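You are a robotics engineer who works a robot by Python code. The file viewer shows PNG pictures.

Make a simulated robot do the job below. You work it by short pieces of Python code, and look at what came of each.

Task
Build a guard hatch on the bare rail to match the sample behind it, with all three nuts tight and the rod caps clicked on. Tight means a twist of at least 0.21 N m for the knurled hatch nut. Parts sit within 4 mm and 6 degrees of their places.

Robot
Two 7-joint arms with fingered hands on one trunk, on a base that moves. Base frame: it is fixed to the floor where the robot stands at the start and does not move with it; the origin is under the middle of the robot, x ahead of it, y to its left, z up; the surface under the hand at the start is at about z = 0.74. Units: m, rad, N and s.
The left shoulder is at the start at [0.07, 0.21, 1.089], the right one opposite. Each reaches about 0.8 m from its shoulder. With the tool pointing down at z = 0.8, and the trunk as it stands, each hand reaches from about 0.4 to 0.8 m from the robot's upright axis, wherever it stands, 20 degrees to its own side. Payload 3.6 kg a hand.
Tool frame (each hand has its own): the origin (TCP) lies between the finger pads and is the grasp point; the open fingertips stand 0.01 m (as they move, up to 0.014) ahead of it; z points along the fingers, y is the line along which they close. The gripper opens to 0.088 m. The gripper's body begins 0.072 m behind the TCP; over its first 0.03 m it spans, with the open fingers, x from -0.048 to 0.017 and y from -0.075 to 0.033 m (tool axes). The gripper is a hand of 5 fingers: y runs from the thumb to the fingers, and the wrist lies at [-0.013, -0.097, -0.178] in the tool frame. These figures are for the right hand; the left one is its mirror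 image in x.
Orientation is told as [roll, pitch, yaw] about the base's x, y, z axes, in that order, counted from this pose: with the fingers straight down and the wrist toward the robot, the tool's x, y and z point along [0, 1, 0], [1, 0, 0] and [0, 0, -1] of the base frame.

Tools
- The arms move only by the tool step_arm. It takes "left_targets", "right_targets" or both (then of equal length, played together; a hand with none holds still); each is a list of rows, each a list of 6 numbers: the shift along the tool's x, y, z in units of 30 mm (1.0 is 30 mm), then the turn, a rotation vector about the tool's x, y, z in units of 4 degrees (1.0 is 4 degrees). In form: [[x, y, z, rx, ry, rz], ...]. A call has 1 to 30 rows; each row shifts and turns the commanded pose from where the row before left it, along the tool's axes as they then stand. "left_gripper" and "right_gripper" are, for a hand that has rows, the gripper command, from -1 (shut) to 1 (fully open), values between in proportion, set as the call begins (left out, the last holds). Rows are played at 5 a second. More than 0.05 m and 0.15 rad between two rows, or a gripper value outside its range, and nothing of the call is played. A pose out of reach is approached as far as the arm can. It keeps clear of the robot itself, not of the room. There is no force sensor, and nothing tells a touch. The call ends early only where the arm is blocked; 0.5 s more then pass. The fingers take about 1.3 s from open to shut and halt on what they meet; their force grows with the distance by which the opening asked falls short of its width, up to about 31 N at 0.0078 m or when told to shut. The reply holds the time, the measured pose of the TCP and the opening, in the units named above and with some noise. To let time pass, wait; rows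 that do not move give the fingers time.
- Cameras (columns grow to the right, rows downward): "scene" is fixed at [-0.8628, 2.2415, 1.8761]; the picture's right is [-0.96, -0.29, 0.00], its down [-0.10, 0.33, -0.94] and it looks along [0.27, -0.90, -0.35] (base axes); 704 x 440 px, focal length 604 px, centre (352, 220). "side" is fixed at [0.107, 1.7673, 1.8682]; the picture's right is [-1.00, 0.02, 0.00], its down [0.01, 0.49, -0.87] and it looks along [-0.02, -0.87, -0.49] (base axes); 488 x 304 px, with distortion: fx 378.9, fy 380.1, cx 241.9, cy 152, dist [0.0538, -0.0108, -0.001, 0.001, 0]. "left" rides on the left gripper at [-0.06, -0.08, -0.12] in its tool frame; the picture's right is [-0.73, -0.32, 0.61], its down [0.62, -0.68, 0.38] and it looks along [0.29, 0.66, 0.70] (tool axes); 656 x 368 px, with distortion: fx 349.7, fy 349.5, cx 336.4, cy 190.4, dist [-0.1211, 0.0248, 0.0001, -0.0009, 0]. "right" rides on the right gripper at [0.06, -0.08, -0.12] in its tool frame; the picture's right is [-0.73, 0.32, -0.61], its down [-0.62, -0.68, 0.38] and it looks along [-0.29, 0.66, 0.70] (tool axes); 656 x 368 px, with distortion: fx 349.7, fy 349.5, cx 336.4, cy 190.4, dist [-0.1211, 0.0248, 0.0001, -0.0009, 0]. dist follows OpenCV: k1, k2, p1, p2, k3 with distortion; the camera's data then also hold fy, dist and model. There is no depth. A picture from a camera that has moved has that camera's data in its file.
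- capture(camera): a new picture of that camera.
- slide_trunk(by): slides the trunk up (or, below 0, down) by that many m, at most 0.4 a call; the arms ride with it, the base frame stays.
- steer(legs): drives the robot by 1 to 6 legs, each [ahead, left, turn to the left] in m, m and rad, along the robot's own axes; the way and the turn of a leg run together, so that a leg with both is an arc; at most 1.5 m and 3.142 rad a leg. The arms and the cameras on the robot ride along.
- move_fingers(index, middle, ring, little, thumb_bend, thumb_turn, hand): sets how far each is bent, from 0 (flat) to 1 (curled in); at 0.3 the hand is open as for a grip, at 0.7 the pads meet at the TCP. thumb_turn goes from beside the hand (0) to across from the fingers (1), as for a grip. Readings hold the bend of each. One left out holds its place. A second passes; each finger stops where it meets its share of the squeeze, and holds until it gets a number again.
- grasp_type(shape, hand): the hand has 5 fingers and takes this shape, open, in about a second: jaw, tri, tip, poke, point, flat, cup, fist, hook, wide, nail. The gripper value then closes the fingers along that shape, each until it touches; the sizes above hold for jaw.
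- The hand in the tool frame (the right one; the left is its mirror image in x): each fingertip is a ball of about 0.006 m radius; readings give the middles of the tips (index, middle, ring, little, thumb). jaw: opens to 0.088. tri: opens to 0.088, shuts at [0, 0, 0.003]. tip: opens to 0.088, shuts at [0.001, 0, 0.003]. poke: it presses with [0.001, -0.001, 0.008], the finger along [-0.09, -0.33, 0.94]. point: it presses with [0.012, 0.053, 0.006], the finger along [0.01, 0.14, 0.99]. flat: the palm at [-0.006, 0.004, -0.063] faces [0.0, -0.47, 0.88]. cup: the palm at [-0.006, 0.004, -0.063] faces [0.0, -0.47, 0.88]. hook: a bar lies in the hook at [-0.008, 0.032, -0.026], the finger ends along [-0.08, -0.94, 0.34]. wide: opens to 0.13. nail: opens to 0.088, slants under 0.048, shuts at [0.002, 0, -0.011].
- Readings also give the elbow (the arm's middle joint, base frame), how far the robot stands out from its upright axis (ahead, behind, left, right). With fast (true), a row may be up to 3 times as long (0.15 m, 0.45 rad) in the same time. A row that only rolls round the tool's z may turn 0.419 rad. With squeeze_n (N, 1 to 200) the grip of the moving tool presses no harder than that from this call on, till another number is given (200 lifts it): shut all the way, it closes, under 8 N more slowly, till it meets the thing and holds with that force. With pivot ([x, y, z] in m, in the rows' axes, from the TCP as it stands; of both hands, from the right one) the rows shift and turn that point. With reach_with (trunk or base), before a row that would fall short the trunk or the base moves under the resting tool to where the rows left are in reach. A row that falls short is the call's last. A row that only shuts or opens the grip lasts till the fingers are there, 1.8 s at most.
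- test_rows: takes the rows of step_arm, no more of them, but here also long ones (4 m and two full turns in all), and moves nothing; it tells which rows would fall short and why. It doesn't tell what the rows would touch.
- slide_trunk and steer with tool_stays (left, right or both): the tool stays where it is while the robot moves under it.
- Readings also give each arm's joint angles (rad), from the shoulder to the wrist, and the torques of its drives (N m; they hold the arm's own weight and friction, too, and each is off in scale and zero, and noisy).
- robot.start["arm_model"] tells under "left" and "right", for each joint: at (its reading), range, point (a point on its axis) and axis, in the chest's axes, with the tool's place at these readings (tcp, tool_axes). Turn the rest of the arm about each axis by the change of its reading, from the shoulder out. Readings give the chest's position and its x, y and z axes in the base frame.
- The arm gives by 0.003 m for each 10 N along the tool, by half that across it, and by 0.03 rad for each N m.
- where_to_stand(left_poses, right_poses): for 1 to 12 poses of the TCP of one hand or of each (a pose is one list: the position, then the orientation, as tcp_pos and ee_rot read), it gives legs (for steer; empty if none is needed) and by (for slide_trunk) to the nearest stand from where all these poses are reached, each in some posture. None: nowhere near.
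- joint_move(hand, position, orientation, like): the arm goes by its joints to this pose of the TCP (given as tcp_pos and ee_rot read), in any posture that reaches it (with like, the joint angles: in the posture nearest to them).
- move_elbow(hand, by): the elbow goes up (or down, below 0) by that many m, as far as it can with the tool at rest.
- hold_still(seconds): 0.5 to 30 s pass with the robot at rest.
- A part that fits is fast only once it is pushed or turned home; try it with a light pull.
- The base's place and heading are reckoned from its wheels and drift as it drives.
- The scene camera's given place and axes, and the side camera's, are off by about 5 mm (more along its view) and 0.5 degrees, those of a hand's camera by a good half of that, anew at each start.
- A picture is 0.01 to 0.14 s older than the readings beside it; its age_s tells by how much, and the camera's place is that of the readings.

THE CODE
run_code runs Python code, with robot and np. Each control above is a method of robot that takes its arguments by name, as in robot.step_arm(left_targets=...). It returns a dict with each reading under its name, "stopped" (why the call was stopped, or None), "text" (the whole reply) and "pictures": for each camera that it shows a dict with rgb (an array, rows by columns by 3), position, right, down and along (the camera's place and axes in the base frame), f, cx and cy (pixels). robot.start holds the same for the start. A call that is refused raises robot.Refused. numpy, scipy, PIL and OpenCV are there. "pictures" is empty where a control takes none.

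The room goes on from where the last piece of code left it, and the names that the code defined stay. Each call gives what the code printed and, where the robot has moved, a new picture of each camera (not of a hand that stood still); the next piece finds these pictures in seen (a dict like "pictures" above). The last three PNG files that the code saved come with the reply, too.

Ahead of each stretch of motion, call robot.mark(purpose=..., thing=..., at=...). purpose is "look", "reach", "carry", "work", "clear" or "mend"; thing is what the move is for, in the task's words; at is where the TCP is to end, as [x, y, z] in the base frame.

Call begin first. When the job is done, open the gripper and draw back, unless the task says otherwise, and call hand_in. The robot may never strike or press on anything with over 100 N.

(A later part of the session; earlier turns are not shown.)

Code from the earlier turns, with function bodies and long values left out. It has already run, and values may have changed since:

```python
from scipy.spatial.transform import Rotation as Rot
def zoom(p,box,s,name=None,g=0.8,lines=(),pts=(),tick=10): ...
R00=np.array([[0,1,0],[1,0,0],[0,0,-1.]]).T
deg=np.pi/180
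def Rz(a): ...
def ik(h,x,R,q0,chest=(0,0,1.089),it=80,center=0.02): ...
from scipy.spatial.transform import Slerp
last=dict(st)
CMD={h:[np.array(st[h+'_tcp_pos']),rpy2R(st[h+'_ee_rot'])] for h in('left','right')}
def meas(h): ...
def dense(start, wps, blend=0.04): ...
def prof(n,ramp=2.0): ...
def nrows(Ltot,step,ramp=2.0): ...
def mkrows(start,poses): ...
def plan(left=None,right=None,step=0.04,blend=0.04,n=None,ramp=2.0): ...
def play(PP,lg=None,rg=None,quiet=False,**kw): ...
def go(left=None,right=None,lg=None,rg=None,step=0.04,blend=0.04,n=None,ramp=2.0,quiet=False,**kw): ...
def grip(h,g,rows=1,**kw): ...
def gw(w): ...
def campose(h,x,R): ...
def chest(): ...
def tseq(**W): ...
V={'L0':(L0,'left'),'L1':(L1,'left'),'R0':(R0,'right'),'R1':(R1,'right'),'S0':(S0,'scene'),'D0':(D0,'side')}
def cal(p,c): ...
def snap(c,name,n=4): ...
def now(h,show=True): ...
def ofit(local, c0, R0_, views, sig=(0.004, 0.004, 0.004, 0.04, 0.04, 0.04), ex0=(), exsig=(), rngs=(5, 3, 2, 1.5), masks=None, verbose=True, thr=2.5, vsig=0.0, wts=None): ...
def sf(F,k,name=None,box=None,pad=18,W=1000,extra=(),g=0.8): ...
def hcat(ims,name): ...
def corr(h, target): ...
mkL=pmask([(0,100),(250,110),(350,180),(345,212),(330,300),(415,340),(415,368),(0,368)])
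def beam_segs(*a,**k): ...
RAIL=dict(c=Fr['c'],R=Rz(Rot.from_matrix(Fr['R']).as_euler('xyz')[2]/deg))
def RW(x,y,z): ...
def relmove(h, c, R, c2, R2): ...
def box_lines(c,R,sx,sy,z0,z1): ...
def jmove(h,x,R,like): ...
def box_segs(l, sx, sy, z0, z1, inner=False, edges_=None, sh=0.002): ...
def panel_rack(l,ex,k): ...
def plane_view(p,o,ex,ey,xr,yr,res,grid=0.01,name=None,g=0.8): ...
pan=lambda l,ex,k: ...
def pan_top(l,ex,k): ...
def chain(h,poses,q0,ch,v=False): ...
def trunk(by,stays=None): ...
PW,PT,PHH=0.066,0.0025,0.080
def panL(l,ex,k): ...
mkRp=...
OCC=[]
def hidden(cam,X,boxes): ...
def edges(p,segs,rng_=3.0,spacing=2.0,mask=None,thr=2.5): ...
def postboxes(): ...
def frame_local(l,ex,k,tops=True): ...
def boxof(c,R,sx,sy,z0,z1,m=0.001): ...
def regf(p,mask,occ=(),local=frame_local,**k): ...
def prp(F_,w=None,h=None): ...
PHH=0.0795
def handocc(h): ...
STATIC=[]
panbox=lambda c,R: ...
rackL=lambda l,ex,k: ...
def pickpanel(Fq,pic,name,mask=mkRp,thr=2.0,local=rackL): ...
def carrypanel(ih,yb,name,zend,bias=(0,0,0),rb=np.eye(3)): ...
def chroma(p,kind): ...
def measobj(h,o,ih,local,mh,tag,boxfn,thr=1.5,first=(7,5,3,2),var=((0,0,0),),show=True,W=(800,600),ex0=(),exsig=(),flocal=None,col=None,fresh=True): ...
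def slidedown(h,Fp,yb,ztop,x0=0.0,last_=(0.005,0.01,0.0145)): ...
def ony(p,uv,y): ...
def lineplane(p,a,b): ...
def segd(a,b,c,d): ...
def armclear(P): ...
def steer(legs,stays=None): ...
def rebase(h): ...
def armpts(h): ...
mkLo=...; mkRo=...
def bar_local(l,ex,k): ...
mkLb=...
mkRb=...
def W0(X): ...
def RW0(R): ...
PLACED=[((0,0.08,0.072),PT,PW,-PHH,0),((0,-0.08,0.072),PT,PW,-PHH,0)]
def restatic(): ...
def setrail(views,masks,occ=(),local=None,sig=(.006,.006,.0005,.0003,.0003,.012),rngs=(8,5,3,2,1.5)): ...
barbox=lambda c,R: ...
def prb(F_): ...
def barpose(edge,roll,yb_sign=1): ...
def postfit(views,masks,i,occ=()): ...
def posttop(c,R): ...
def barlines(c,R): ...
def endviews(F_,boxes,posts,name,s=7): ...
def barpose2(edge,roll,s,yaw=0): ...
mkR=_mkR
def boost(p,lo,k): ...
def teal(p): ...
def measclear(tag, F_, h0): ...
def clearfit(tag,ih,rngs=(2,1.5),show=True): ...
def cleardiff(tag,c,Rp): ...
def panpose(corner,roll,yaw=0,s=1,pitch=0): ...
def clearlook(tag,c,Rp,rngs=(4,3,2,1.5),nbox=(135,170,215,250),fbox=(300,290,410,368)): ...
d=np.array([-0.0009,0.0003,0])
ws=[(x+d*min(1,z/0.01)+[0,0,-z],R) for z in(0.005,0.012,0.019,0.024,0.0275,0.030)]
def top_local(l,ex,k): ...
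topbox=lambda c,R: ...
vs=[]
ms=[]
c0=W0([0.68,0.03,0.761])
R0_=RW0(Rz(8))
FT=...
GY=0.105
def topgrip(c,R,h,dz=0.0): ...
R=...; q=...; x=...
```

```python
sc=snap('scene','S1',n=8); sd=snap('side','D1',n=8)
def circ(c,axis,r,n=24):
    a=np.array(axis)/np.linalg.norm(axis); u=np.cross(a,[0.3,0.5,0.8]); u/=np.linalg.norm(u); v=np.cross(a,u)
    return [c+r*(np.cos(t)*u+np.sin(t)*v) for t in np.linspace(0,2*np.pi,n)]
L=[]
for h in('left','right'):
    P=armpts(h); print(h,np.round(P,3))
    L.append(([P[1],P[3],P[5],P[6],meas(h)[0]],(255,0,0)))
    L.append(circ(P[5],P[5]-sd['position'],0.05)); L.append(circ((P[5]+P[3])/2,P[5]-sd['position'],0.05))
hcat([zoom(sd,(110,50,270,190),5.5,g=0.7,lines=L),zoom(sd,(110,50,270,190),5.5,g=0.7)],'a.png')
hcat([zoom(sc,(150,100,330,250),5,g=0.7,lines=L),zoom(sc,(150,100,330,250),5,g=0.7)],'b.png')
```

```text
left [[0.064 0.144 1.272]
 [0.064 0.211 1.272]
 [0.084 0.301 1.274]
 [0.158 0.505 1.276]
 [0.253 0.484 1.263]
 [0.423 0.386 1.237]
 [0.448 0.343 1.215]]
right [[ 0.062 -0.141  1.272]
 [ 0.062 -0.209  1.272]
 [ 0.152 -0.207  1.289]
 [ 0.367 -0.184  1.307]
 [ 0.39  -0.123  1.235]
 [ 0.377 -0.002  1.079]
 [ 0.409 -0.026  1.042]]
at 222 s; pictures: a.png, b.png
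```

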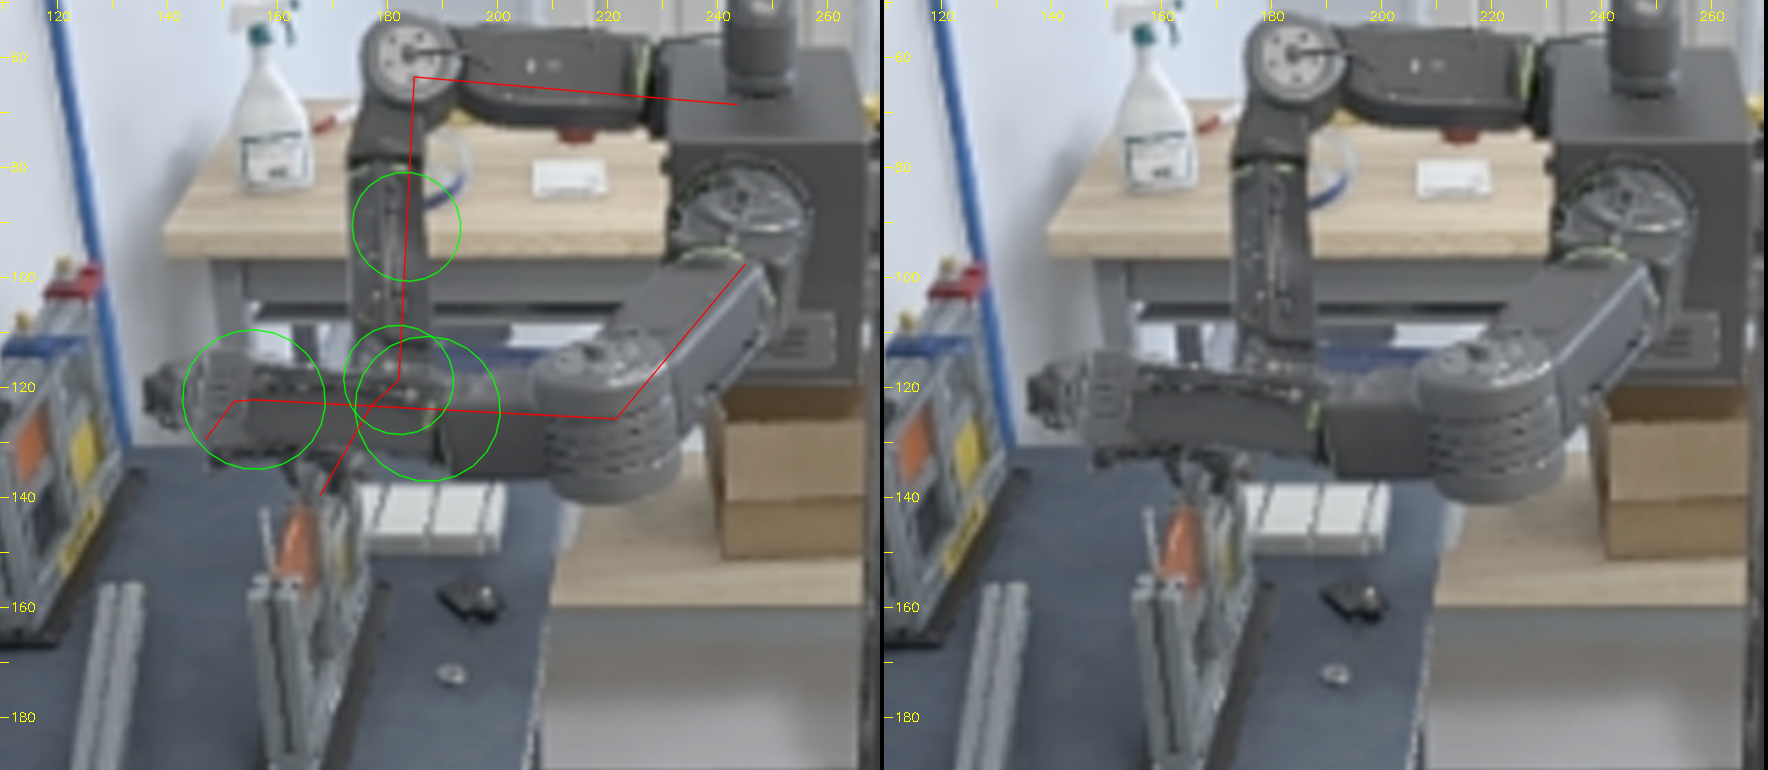

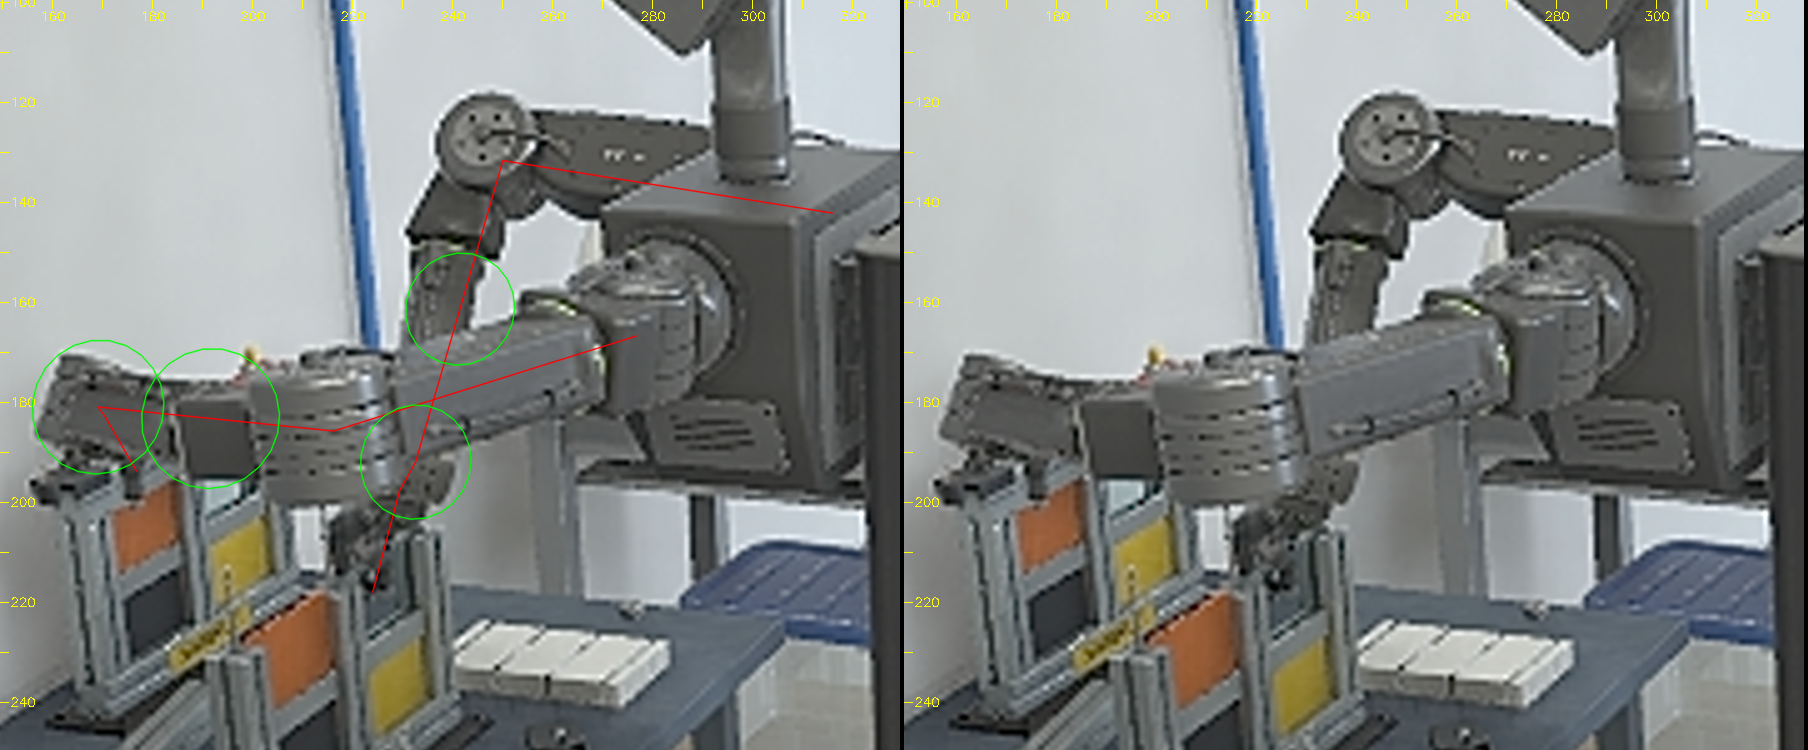

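```python
PLACED.append(((0,-0.08,0.1645),0.0025,0.066,-0.0795,0)); restatic()
DRV=np.array([0.22,0.03,0])
G={h:topgrip(FT['c'],FT['R'],h) for h in('left','right')}
pre={h:(np.r_[(G[h][0]-DRV)[:2],1.09],G[h][1]) for h in G}; print({h:pre[h][0] for h in pre})
x,R=CMD['right']
robot.mark(purpose='clear',thing='clear panel',at=pre['right'][0].tolist())
grip('right',gw(0.03),squeeze_n=14)
PR=plan(right=[(x+[0,0,0.065],R),((x[0],x[1]-0.008,1.04),Slerp([0,1],Rot.from_matrix([R,pre['right'][1]]))(0.55).as_matrix()),pre['right']],step=0.035,blend=0.03,ramp=2)['right']
PL=plan(left=[pre['left']],step=0.04,ramp=2)['left']
print(len(PR),len(PL)); n=max(len(PR),len(PL)+3)
PP={'right':PR+[PR[-1]]*(n-len(PR)),'left':[tuple(CMD['left'])]*(n-len(PL))+PL}
print([round(float(np.linalg.norm(campose('left',*a)['position']-campose('right',*b)['position'])),3) for a,b in zip(PP['left'],PP['right'])])
r=robot.test_rows(**{h+'_targets':mkrows(CMD[h],PP[h]) for h in PP}); print(r['text'][:200])
```

```text
{'left': array([0.4463, 0.1036, 1.09  ]), 'right': array([ 0.4818, -0.1034,  1.09  ])}
t 223.3 chest [-0.0047, 0.0015, 1.2723]
right pos [ 0.4765 -0.082   0.9205] rpy [-20.9  -6.1 -15.1] w 0.0303 | meas-cmd mm [-1.  -1.3  2.1] deg [-0.33 -0.02  0.08] q [1.761, -0.028, -2.456, 1.768, 1.051, -1.353, 2.164] elb [0.3672, -0.1875, 1.31]
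10 13
[0.333, 0.32, 0.308, 0.301, 0.288, 0.272, 0.259, 0.248, 0.235, 0.214, 0.188, 0.163, 0.138, 0.113, 0.096, 0.09]
every row is in reach
left fingertips at the last pose, as now bent (base frame): [[0.476, 0.1, 1.087], [0.474, 0.114, 1.087], [0.439, 0.122, 1.137], [0.436, 0.132, 1.142], [0.421, 0.099, 1.087]]
righ
at 223 s; pictures: scene, right, side
```

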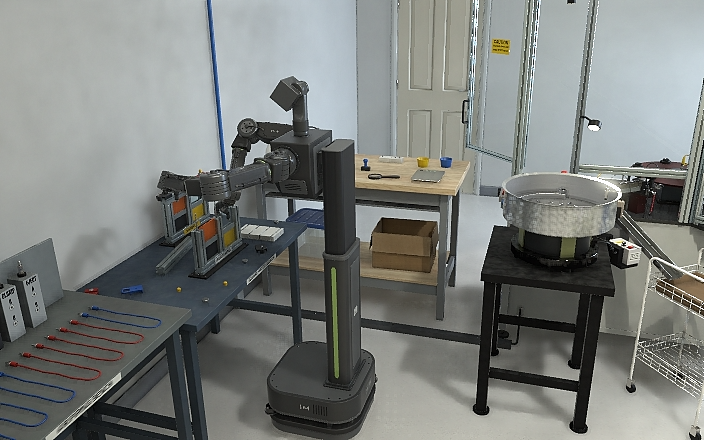

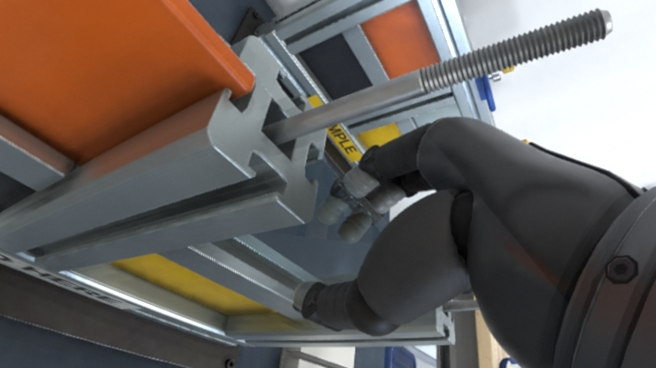

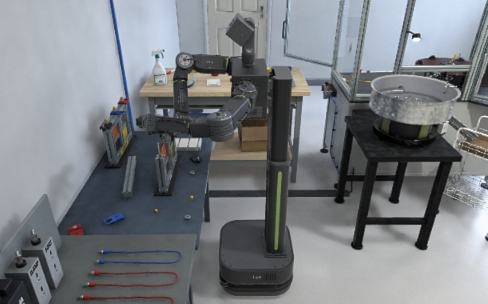

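```python
play(PP); now('left'); now('right')
pl=snap('left','L16'); pr=snap('right','R19',n=8)
robot.mark(purpose='reach',thing='top rail',at=G['right'][0].tolist())
hd=last['robot x, y, heading'][2]; d=Rz(-hd/deg)@DRV
steer([[float(d[0]),float(d[1]),0.0]]); rebase('left'); rebase('right')
pl2=snap('left','L17'); pr2=snap('right','R20')
zoom(pr,(60,100,460,368),3,'a.png')
```

```text
t 227.8 chest [-0.0051, -0.0014, 1.2709]
right pos [ 0.481  -0.1058  1.0879] rpy [0.2 0.2 9.9] w 0.0303 | meas-cmd mm [-0.8 -2.4 -2.1] deg [0.09 0.26 0.14] q [2.098, 0.67, -2.183, 2.161, 1.061, -0.969, 1.51] elb [0.2893, -0.3892, 1.3865]
left pos [0.4495 0.1002 1.0893] rpy [ 0.4 -0.4  9.6] w 0.0418 | meas-cmd mm [ 3.2 -3.4 -0.7] deg [ 0.42 -0.27 -0.09] q [2.054, 0.613, -2.093, 2.274, 1.068, -1.319, 1.923] elb [0.3057, 0.3627, 1.3812]
left cam-implied [0.4475 0.102  1.0902] -cmd mm [ 1.2 -1.6  0.2] deg [ 0.42 -0.32 -0.14]
right cam-implied [ 0.4812 -0.1052  1.0902] -cmd mm [-0.6 -1.8  0.2] deg [0.1  0.22 0.2 ]
t 230.2 base [ 0.2126  0.0253 -0.01  ] chest [0.2171, 0.0293, 1.2712]
left pos [0.6703 0.1315 1.089 ] rpy [ 0.3 -0.3  9.6] w 0.0418 | meas-cmd mm [ 2.  -3.4 -1. ] deg [ 0.35 -0.22  0.03] q [2.053, 0.613, -2.093, 2.272, 1.068, -1.319, 1.922] elb [0.5287, 0.393, 1.3795]
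right pos [ 0.703  -0.0743  1.0879] rpy [0.2 0.3 9.9] w 0.0303 | meas-cmd mm [-0.4 -2.1 -2.1] deg [0.07 0.37 0.25] q [2.098, 0.67, -2.183, 2.159, 1.063, -0.967, 1.51] elb [0.5097, -0.3525, 1.3835]
at 230 s; pictures: scene, right, left, side, a.png
```

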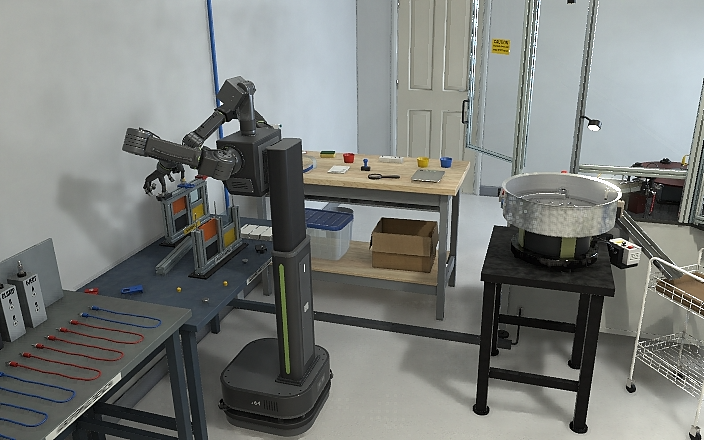

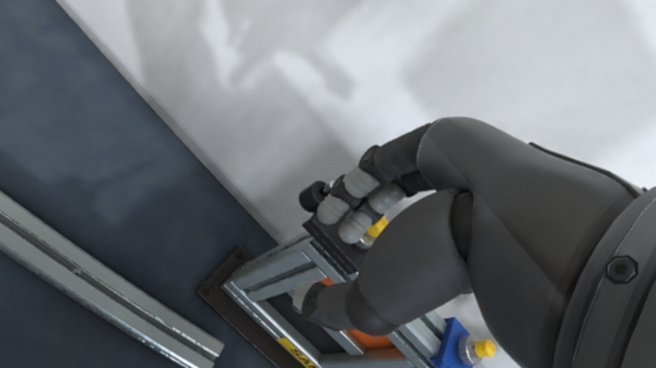

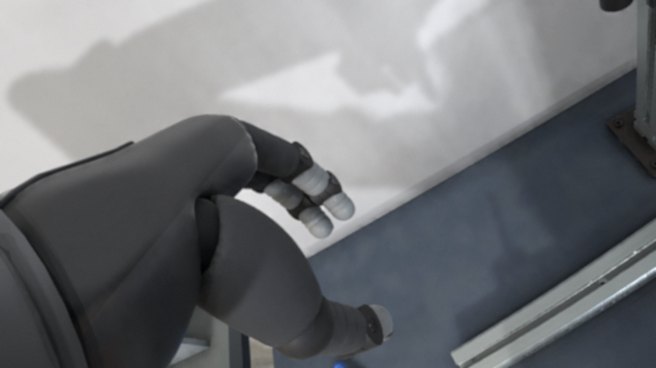

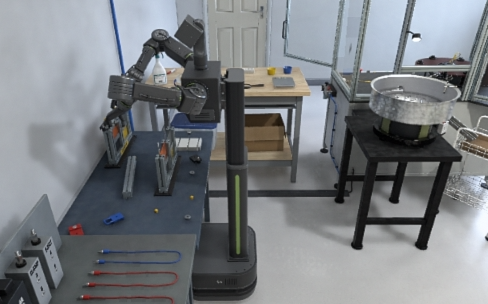

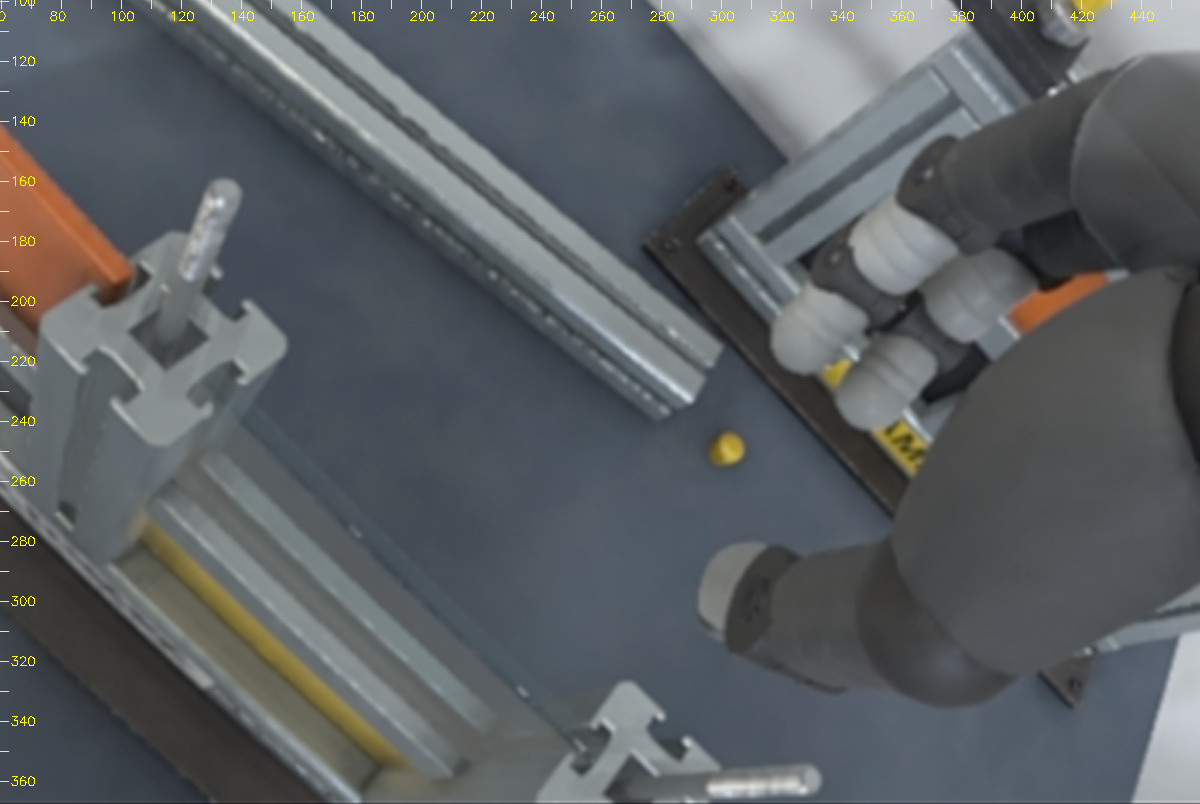

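```python
q,_=regf(pr,mkR,STATIC)
hcat([zoom(boost(q,30,1.8),(90,180,290,368),4.5,g=1.0),zoom(boost(q,30,1.8),(90,180,290,368),4.5,g=1.0,lines=box_lines(RW(0,-0.08,0.1645),RAIL['R'],PT,PW,-PHH,0)[1:2])],'a.png')
FT2=ofit(top_local,FT['c'],FT['R'],[pl2,pr2],masks=[mkL,mkR],sig=(.005,.005,.0005,.002,.002,.02),vsig=0.001,rngs=(7,5,3,2,1.5))
hcat([sf(FT2,0,W=700),sf(FT2,1,W=700)],'b.png')
```

```text
c [ 0.4758 -0.009   0.7903] rot deg [ 0.01 -0.01  0.09] ex [] | sd mm [0.23 0.21 0.69] deg [0.05 0.05 0.09] [] [(246, 0.28)] 
c [0.6805 0.0298 0.761 ] rot deg [ 0.04 -0.07  9.53] ex [] | sd mm [0.72 0.9  0.48] deg [0.11 0.11 0.09] [] [(116, 0.24), (152, 0.3)] ('voff', array([ 0.6,  0.1,  0.4, -0.5, -0.1,  0.2]))
at 230 s; pictures: a.png, b.png
```

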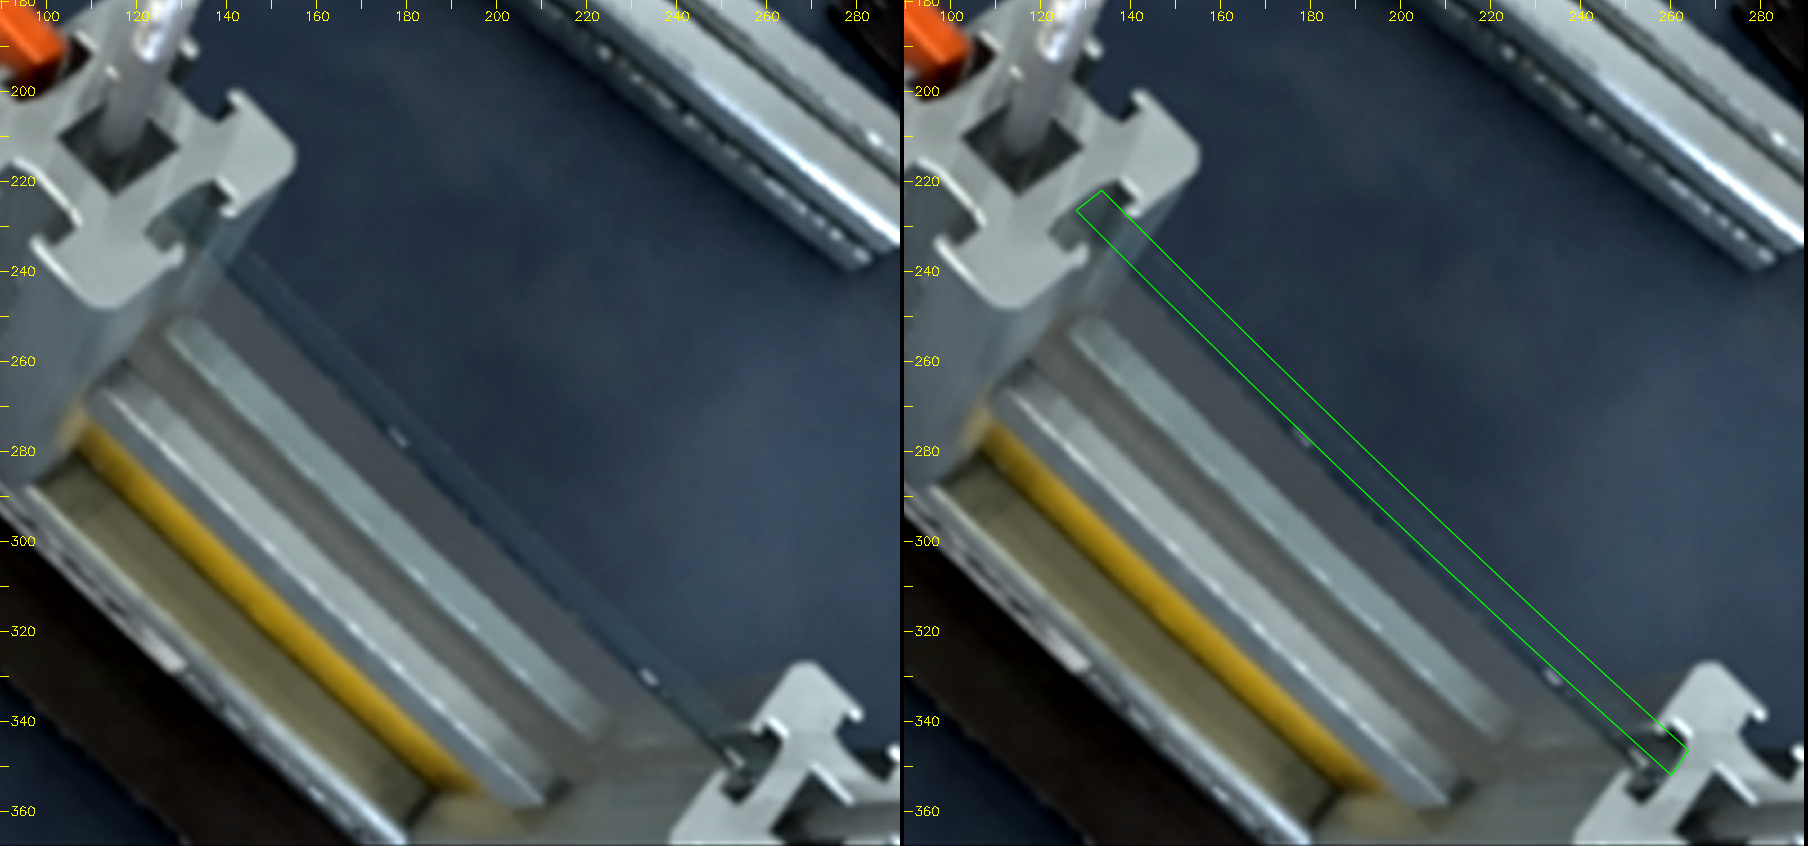

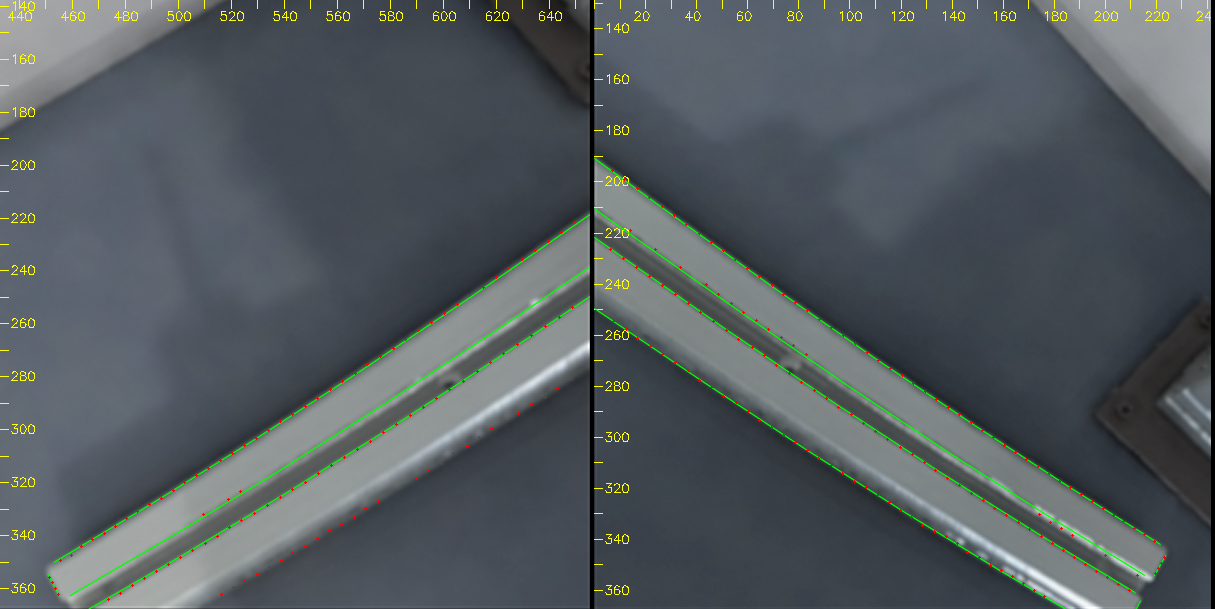

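```python
G={h:topgrip(FT2['c'],FT2['R'],h) for h in('left','right')}
W={h:corr(h,(G[h][0]+[0,0,0.04],G[h][1])) for h in G}
for h in G:
    q=np.array(last[h+'_joint angles'])
    for z in np.linspace(1.09,G[h][0][2],8):
        q,e,m,P=ik(h,np.r_[G[h][0][:2],z],G[h][1],q,chest(),it=20,center=0)
    print(h,np.round(q,2),e,armclear(P),np.round(P[3],2))
PP=plan(left=[W['left']],right=[W['right']],step=0.04,ramp=2.5)
r=robot.test_rows(**{h+'_targets':mkrows(CMD[h],PP[h]) for h in PP}); print(len(PP['left']),r['text'][:100]); assert r['text'].startswith('every')
play(PP,lg=gw(0.064),rg=gw(0.064),squeeze_n=14)
for h in G: now(h); print(armclear(armpts(h)))
pl2=snap('left','L18'); pr2=snap('right','R21')
FT2=ofit(top_local,FT2['c'],FT2['R'],[pl2,pr2],masks=[mkLo,mkRo],sig=(.003,.003,.001,.002,.002,.01),vsig=0.0012,rngs=(6,4,3,2,1.5))
hcat([sf(FT2,0,W=800),sf(FT2,1,W=800)],'b.png')
```

```text
left [ 1.24  0.36 -2.33  1.65  0.32 -1.09  2.25] 7.4164452040357e-10 [np.float64(0.225), np.float64(0.093)] [0.56 0.33 1.16]
right [ 1.25  0.42 -2.29  1.54  0.21 -0.78  1.96] 1.2815225460221862e-09 [np.float64(0.188), np.float64(0.11)] [ 0.55 -0.29  1.16]
10 every row is in reach
left fingertips at the last pose, as now bent (base frame): [[0.695, 0.133, 0.
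t 232.6 chest [0.2167, 0.0298, 1.2692]
left pos [0.6653 0.1357 0.8041] rpy [ 0.  -0.1  9.5] w 0.0663 | meas-cmd mm [-2.7  1.6 -0. ] deg [ 0.4  -0.21  0.  ] q [1.292, 0.463, -2.238, 1.812, 0.342, -1.183, 2.157] elb [0.5502, 0.3519, 1.1725]
right pos [ 0.7002 -0.0722  0.8042] rpy [ 0.1 -0.1  9.5] w 0.0634 | meas-cmd mm [-2.6  0.8  0.2] deg [0.1  0.29 0.27] q [1.286, 0.52, -2.176, 1.7, 0.284, -0.862, 1.808] elb [0.5433, -0.3141, 1.1747]
left cam-implied [0.6656 0.1364 0.8051] -cmd mm [-2.4  2.3  1. ] deg [ 0.46 -0.26  0.07]
[np.float64(0.246), np.float64(0.09)]
right cam-implied [ 0.7018 -0.0741  0.8048] -cmd mm [-1.  -1.2  0.9] deg [0.23 0.28 0.25]
[np.float64(0.208), np.float64(0.112)]
c [0.6804 0.0282 0.7611] rot deg [ 0.03 -0.14  9.45] ex [] | sd mm [0.88 1.25 0.71] deg [0.11 0.11 0.09] [] [(99, 0.49), (116, 0.29)] ('voff', array([-0.8, -0.1, -0.7,  0.8, -0.1,  0.8]))
at 233 s; pictures: scene, right, left, side, b.png
```

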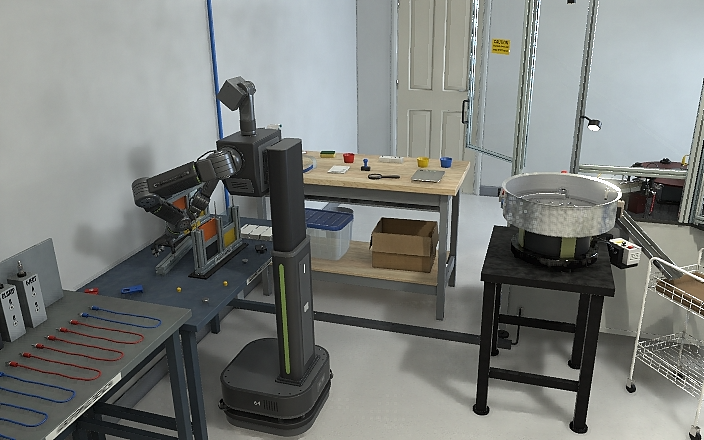

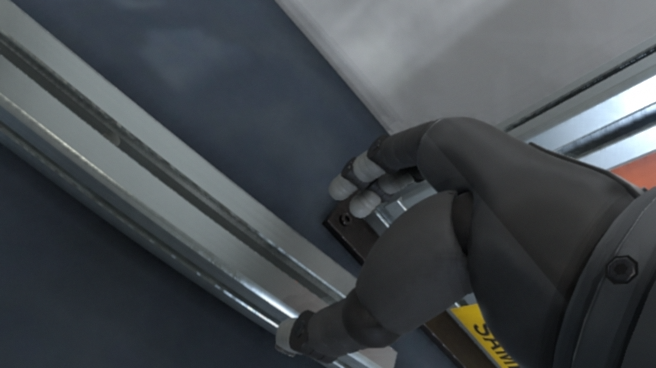

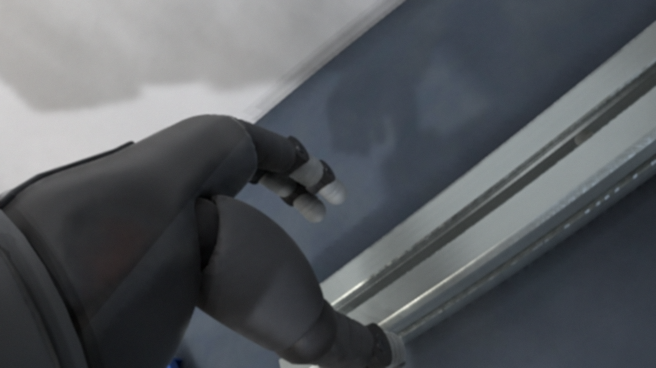

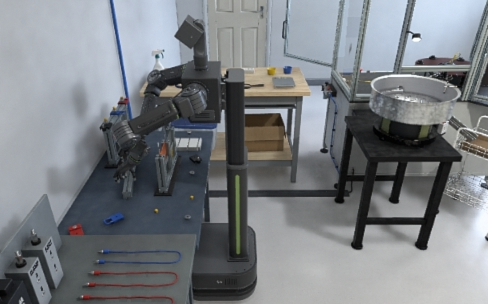

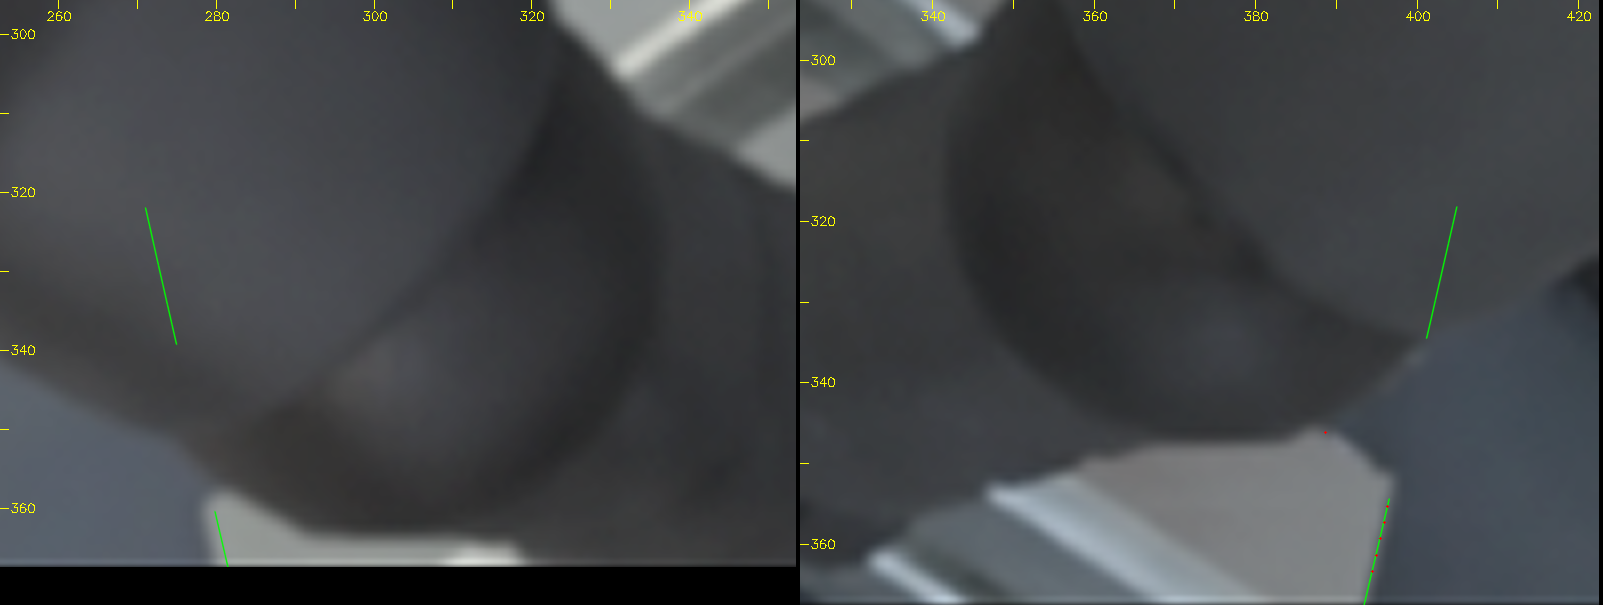

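```python
_tl=top_local
def top_local(l,ex,k):
    out=[]
    for A,B,pol in _tl(l,ex,k):
        A=np.array(A,float);B=np.array(B,float); n=max(1,int(np.linalg.norm(B-A)/0.035))
        out+=[(A+(B-A)*i/n,A+(B-A)*(i+1)/n,pol) for i in range(n)]
    return out
FT2=ofit(top_local,FT2['c'],FT2['R'],[pl2,pr2],masks=[mkLo,mkRo],sig=(.003,.003,.001,.002,.002,.01),vsig=0.0012,rngs=(4,3,2,1.5))
hcat([sf(FT2,0,box=(250,0,656,368),W=800),sf(FT2,1,box=(0,0,420,368),W=800)],'b.png')
G={h:topgrip(FT2['c']+FT2['voff'][i],FT2['R'],h) for i,h in enumerate(('left','right'))}
W={h:corr(h,G[h]) for h in G}; print({h:np.round(W[h][0]-CMD[h][0],4) for h in W})
go(left=[W['left']],right=[W['right']],step=0.02,ramp=1.5)
for h in G: now(h); print(armclear(armpts(h)))
play({h:[tuple(CMD[h])] for h in G},lg=-1,rg=-1,squeeze_n=14)
print(last['left_fingertips'],last['right_fingertips'])
```

```text
c [0.6804 0.0282 0.7613] rot deg [ 0.04 -0.4   9.47] ex [] | sd mm [0.84 1.19 0.66] deg [0.1  0.08 0.06] [] [(643, 0.43), (711, 0.25)] ('voff', array([-0.8, -0.1, -0.8,  0.7,  0.1,  1. ]))
{'left': array([ 0.0016, -0.004 , -0.0416]), 'right': array([ 0.0014, -0.0003, -0.0396])}
t 233.9 chest [0.2152, 0.029, 1.2728]
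left pos [0.6696 0.1315 0.763 ] rpy [ 0.  -0.1  9.6] w 0.0663 | meas-cmd mm [0.  1.4 0.4] deg [0.37 0.02 0.23] q [1.145, 0.429, -2.176, 1.642, 0.269, -1.126, 2.128] elb [0.5391, 0.3428, 1.1352]
right pos [ 0.7012 -0.0729  0.7641] rpy [-0.1 -0.5  9.4] w 0.0634 | meas-cmd mm [-3.   0.4 -0.3] deg [0.1  0.14 0.17] q [1.175, 0.469, -2.161, 1.552, 0.204, -0.81, 1.838] elb [0.539, -0.2998, 1.1444]
left cam-implied [0.6687 0.133  0.7622] -cmd mm [-0.9  2.9 -0.3] deg [ 0.46 -0.03  0.16]
[np.float64(0.223), np.float64(0.09)]
right cam-implied [ 0.7033 -0.0731  0.765 ] -cmd mm [-1.   0.2  0.7] deg [0.04 0.16 0.07]
[np.float64(0.184), np.float64(0.101)]
t 236.7 chest [0.2153, 0.0289, 1.2727]
left pos [0.6698 0.1315 0.763 ] rpy [ 0.  -0.2  9.6] w 0.0305 | meas-cmd mm [0.2 1.4 0.4] deg [ 0.39 -0.1   0.23] q [1.145, 0.429, -2.176, 1.642, 0.267, -1.127, 2.128] elb [0.5391, 0.3428, 1.1352]
right pos [ 0.7015 -0.0726  0.7638] rpy [-0.1 -0.5  9.4] w 0.0321 | meas-cmd mm [-2.7  0.7 -0.6] deg [0.09 0.19 0.17] q [1.175, 0.468, -2.161, 1.548, 0.206, -0.81, 1.836] elb [0.5359, -0.3022, 1.147]
[[-0.008, 0.0158, 0.0031], [0.0079, 0.0163, 0.0025], [0.0203, -0.0058, -0.0524], [0.0303, -0.0055, -0.0561], [0.0002, -0.0307, 0.0023]] [[0.0069, 0.0187, 0.0033], [-0.0081, 0.0197, 0.0029], [-0.0214, -0.0078, -0.0532], [-0.0301, -0.0062, -0.0584], [-0.0003, -0.0291, 0.0018]]
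at 237 s; pictures: scene, right, left, side, b.png
```

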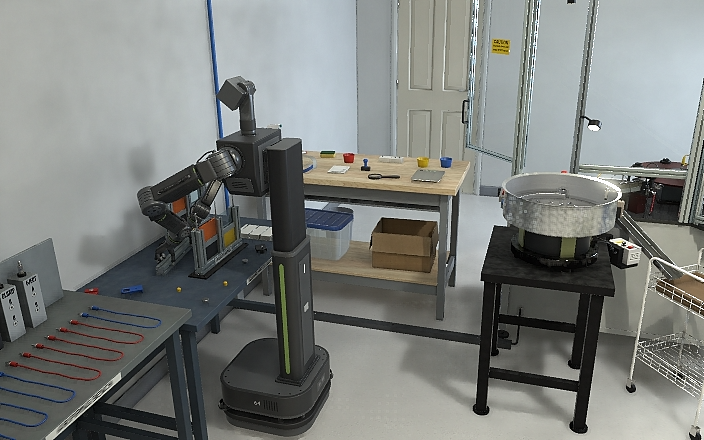

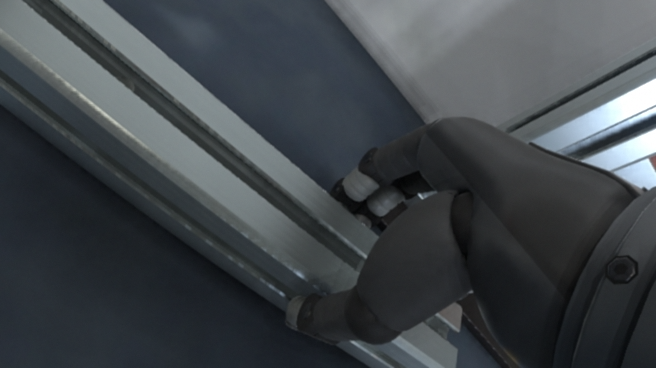

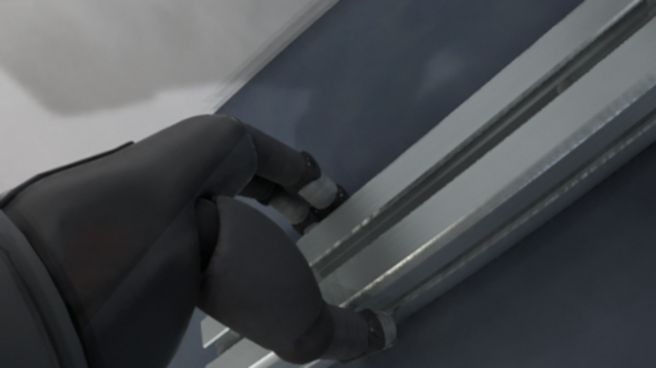

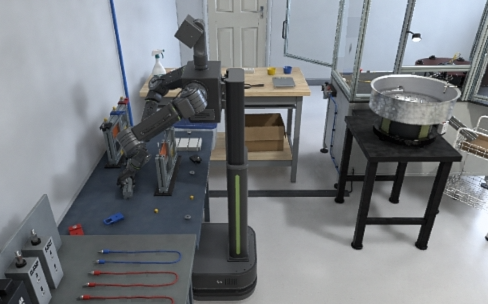

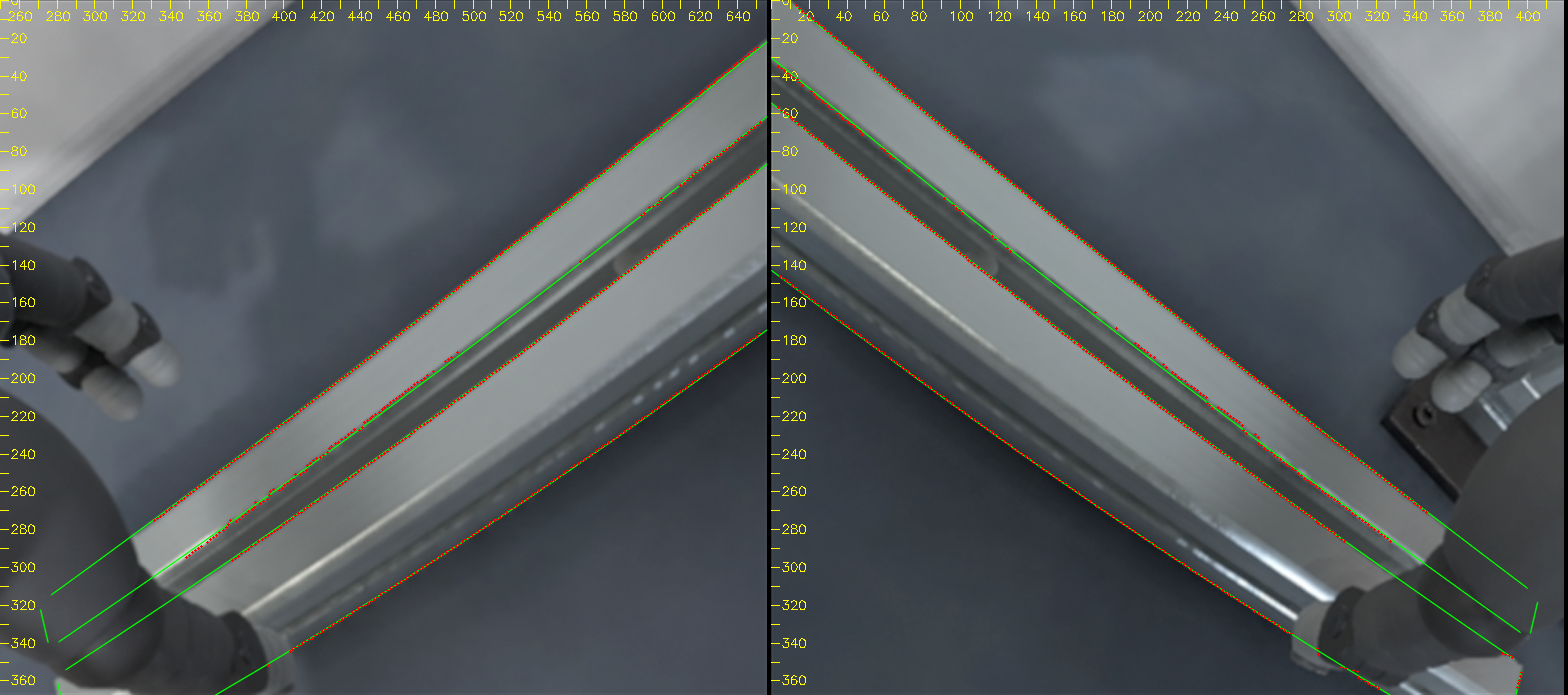

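```python
def rigid(c,R,way,step=0.04,blend=0.04,ramp=2.5,n=None):
    f,L=dense((np.array(c),R),[(np.array(a),b) for a,b in way],blend)[:2]
    n=n or nrows(L,step,ramp); Q=[f(u*L) for u in prof(n,ramp)]
    return {h:[relmove(h,c,R,*q_) for q_ in Q] for h in('left','right')}
def tplay(PP,**kw):
    n=len(list(PP.values())[0])
    if n<=30:
        r=robot.test_rows(**{h+'_targets':mkrows(CMD[h],PP[h]) for h in PP}); assert r['text'].startswith('every'),r['text'][:400]
    return play(PP,**kw)
pl=snap('left','t0l'); pr=snap('right','t0r')
FT3=ofit(top_local,FT2['c'],FT2['R'],[pl,pr],masks=[mkLb,mkRb],sig=(.003,.003,.001,.004,.03,.01),vsig=0.0012,rngs=(4,3,2,1.5))
hcat([sf(FT3,0,box=(180,0,656,368),W=800),sf(FT3,1,box=(0,0,480,368),W=800)],'b.png')
tgt=RW(0,0,0.235+0.02+0.025)+DRV
PP=rigid(FT3['c'],FT3['R'],[(FT3['c']+[0,0,0.06],FT3['R']),(tgt,RAIL['R'])],step=0.035,ramp=3); print(len(PP['left']))
robot.mark(purpose='carry',thing='top rail',at=RW(0,-GY,0.184).tolist())
tplay(PP); print(last['left_fingertips'],last['right_fingertips'])
pl=snap('left','t1l'); pr=snap('right','t1r')
FT4=ofit(top_local,tgt,RAIL['R'],[pl,pr],masks=[mkLb,mkRb],sig=(.003,.003,.003,.01,.05,.01),vsig=0.0012,rngs=(6,4,3,2,1.5))
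hcat([sf(FT4,0,box=(180,0,656,368),W=800),sf(FT4,1,box=(0,0,480,368),W=800)],'a.png')
```

```text
c [0.6799 0.0294 0.7614] rot deg [ 0.01 -0.75  9.51] ex [] | sd mm [0.82 0.94 0.65] deg [0.13 0.1  0.09] [] [(566, 0.44), (638, 0.15)] ('voff', array([-1.4,  0.2, -1. ,  1.2,  0. ,  1.3]))
12
t 239.6 chest [0.2166, 0.0305, 1.2719]
left pos [0.7019 0.1209 1.0712] rpy [-0.1  0.6  0.1] w 0.0302 | meas-cmd mm [-0.6 -1.   1.7] deg [ 0.32 -0.05  0.12] q [1.88, 0.66, -1.986, 2.147, 0.988, -1.237, 1.655] elb [0.5345, 0.4034, 1.3395]
right pos [ 0.7034 -0.0847  1.0743] rpy [-0.1  0.4  0.2] w 0.0315 | meas-cmd mm [-0.  -0.3  3. ] deg [0.13 0.28 0.42] q [1.902, 0.717, -2.007, 2.159, 0.984, -1.201, 1.597] elb [0.5179, -0.3626, 1.3405]
[[-0.008, 0.0158, 0.0031], [0.0076, 0.0158, 0.0031], [0.0214, -0.0058, -0.0551], [0.0302, -0.0054, -0.0591], [0.0002, -0.0307, 0.0023]] [[0.0069, 0.0187, 0.0033], [-0.0081, 0.0197, 0.0029], [-0.0208, -0.0052, -0.0543], [-0.0308, -0.0064, -0.0583], [-0.0014, -0.0283, 0.0021]]
c [0.6985 0.022  1.0671] rot deg [-0.53  1.75  1.05] ex [] | sd mm [0.87 1.32 1.12] deg [0.17 0.22 0.1 ] [] [(695, 0.17), (388, 9.2)] ('voff', array([-0.6,  0.2,  0.3,  0.9,  0. , -0.6]))
at 240 s; pictures: scene, right, left, side, b.png, a.png
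```

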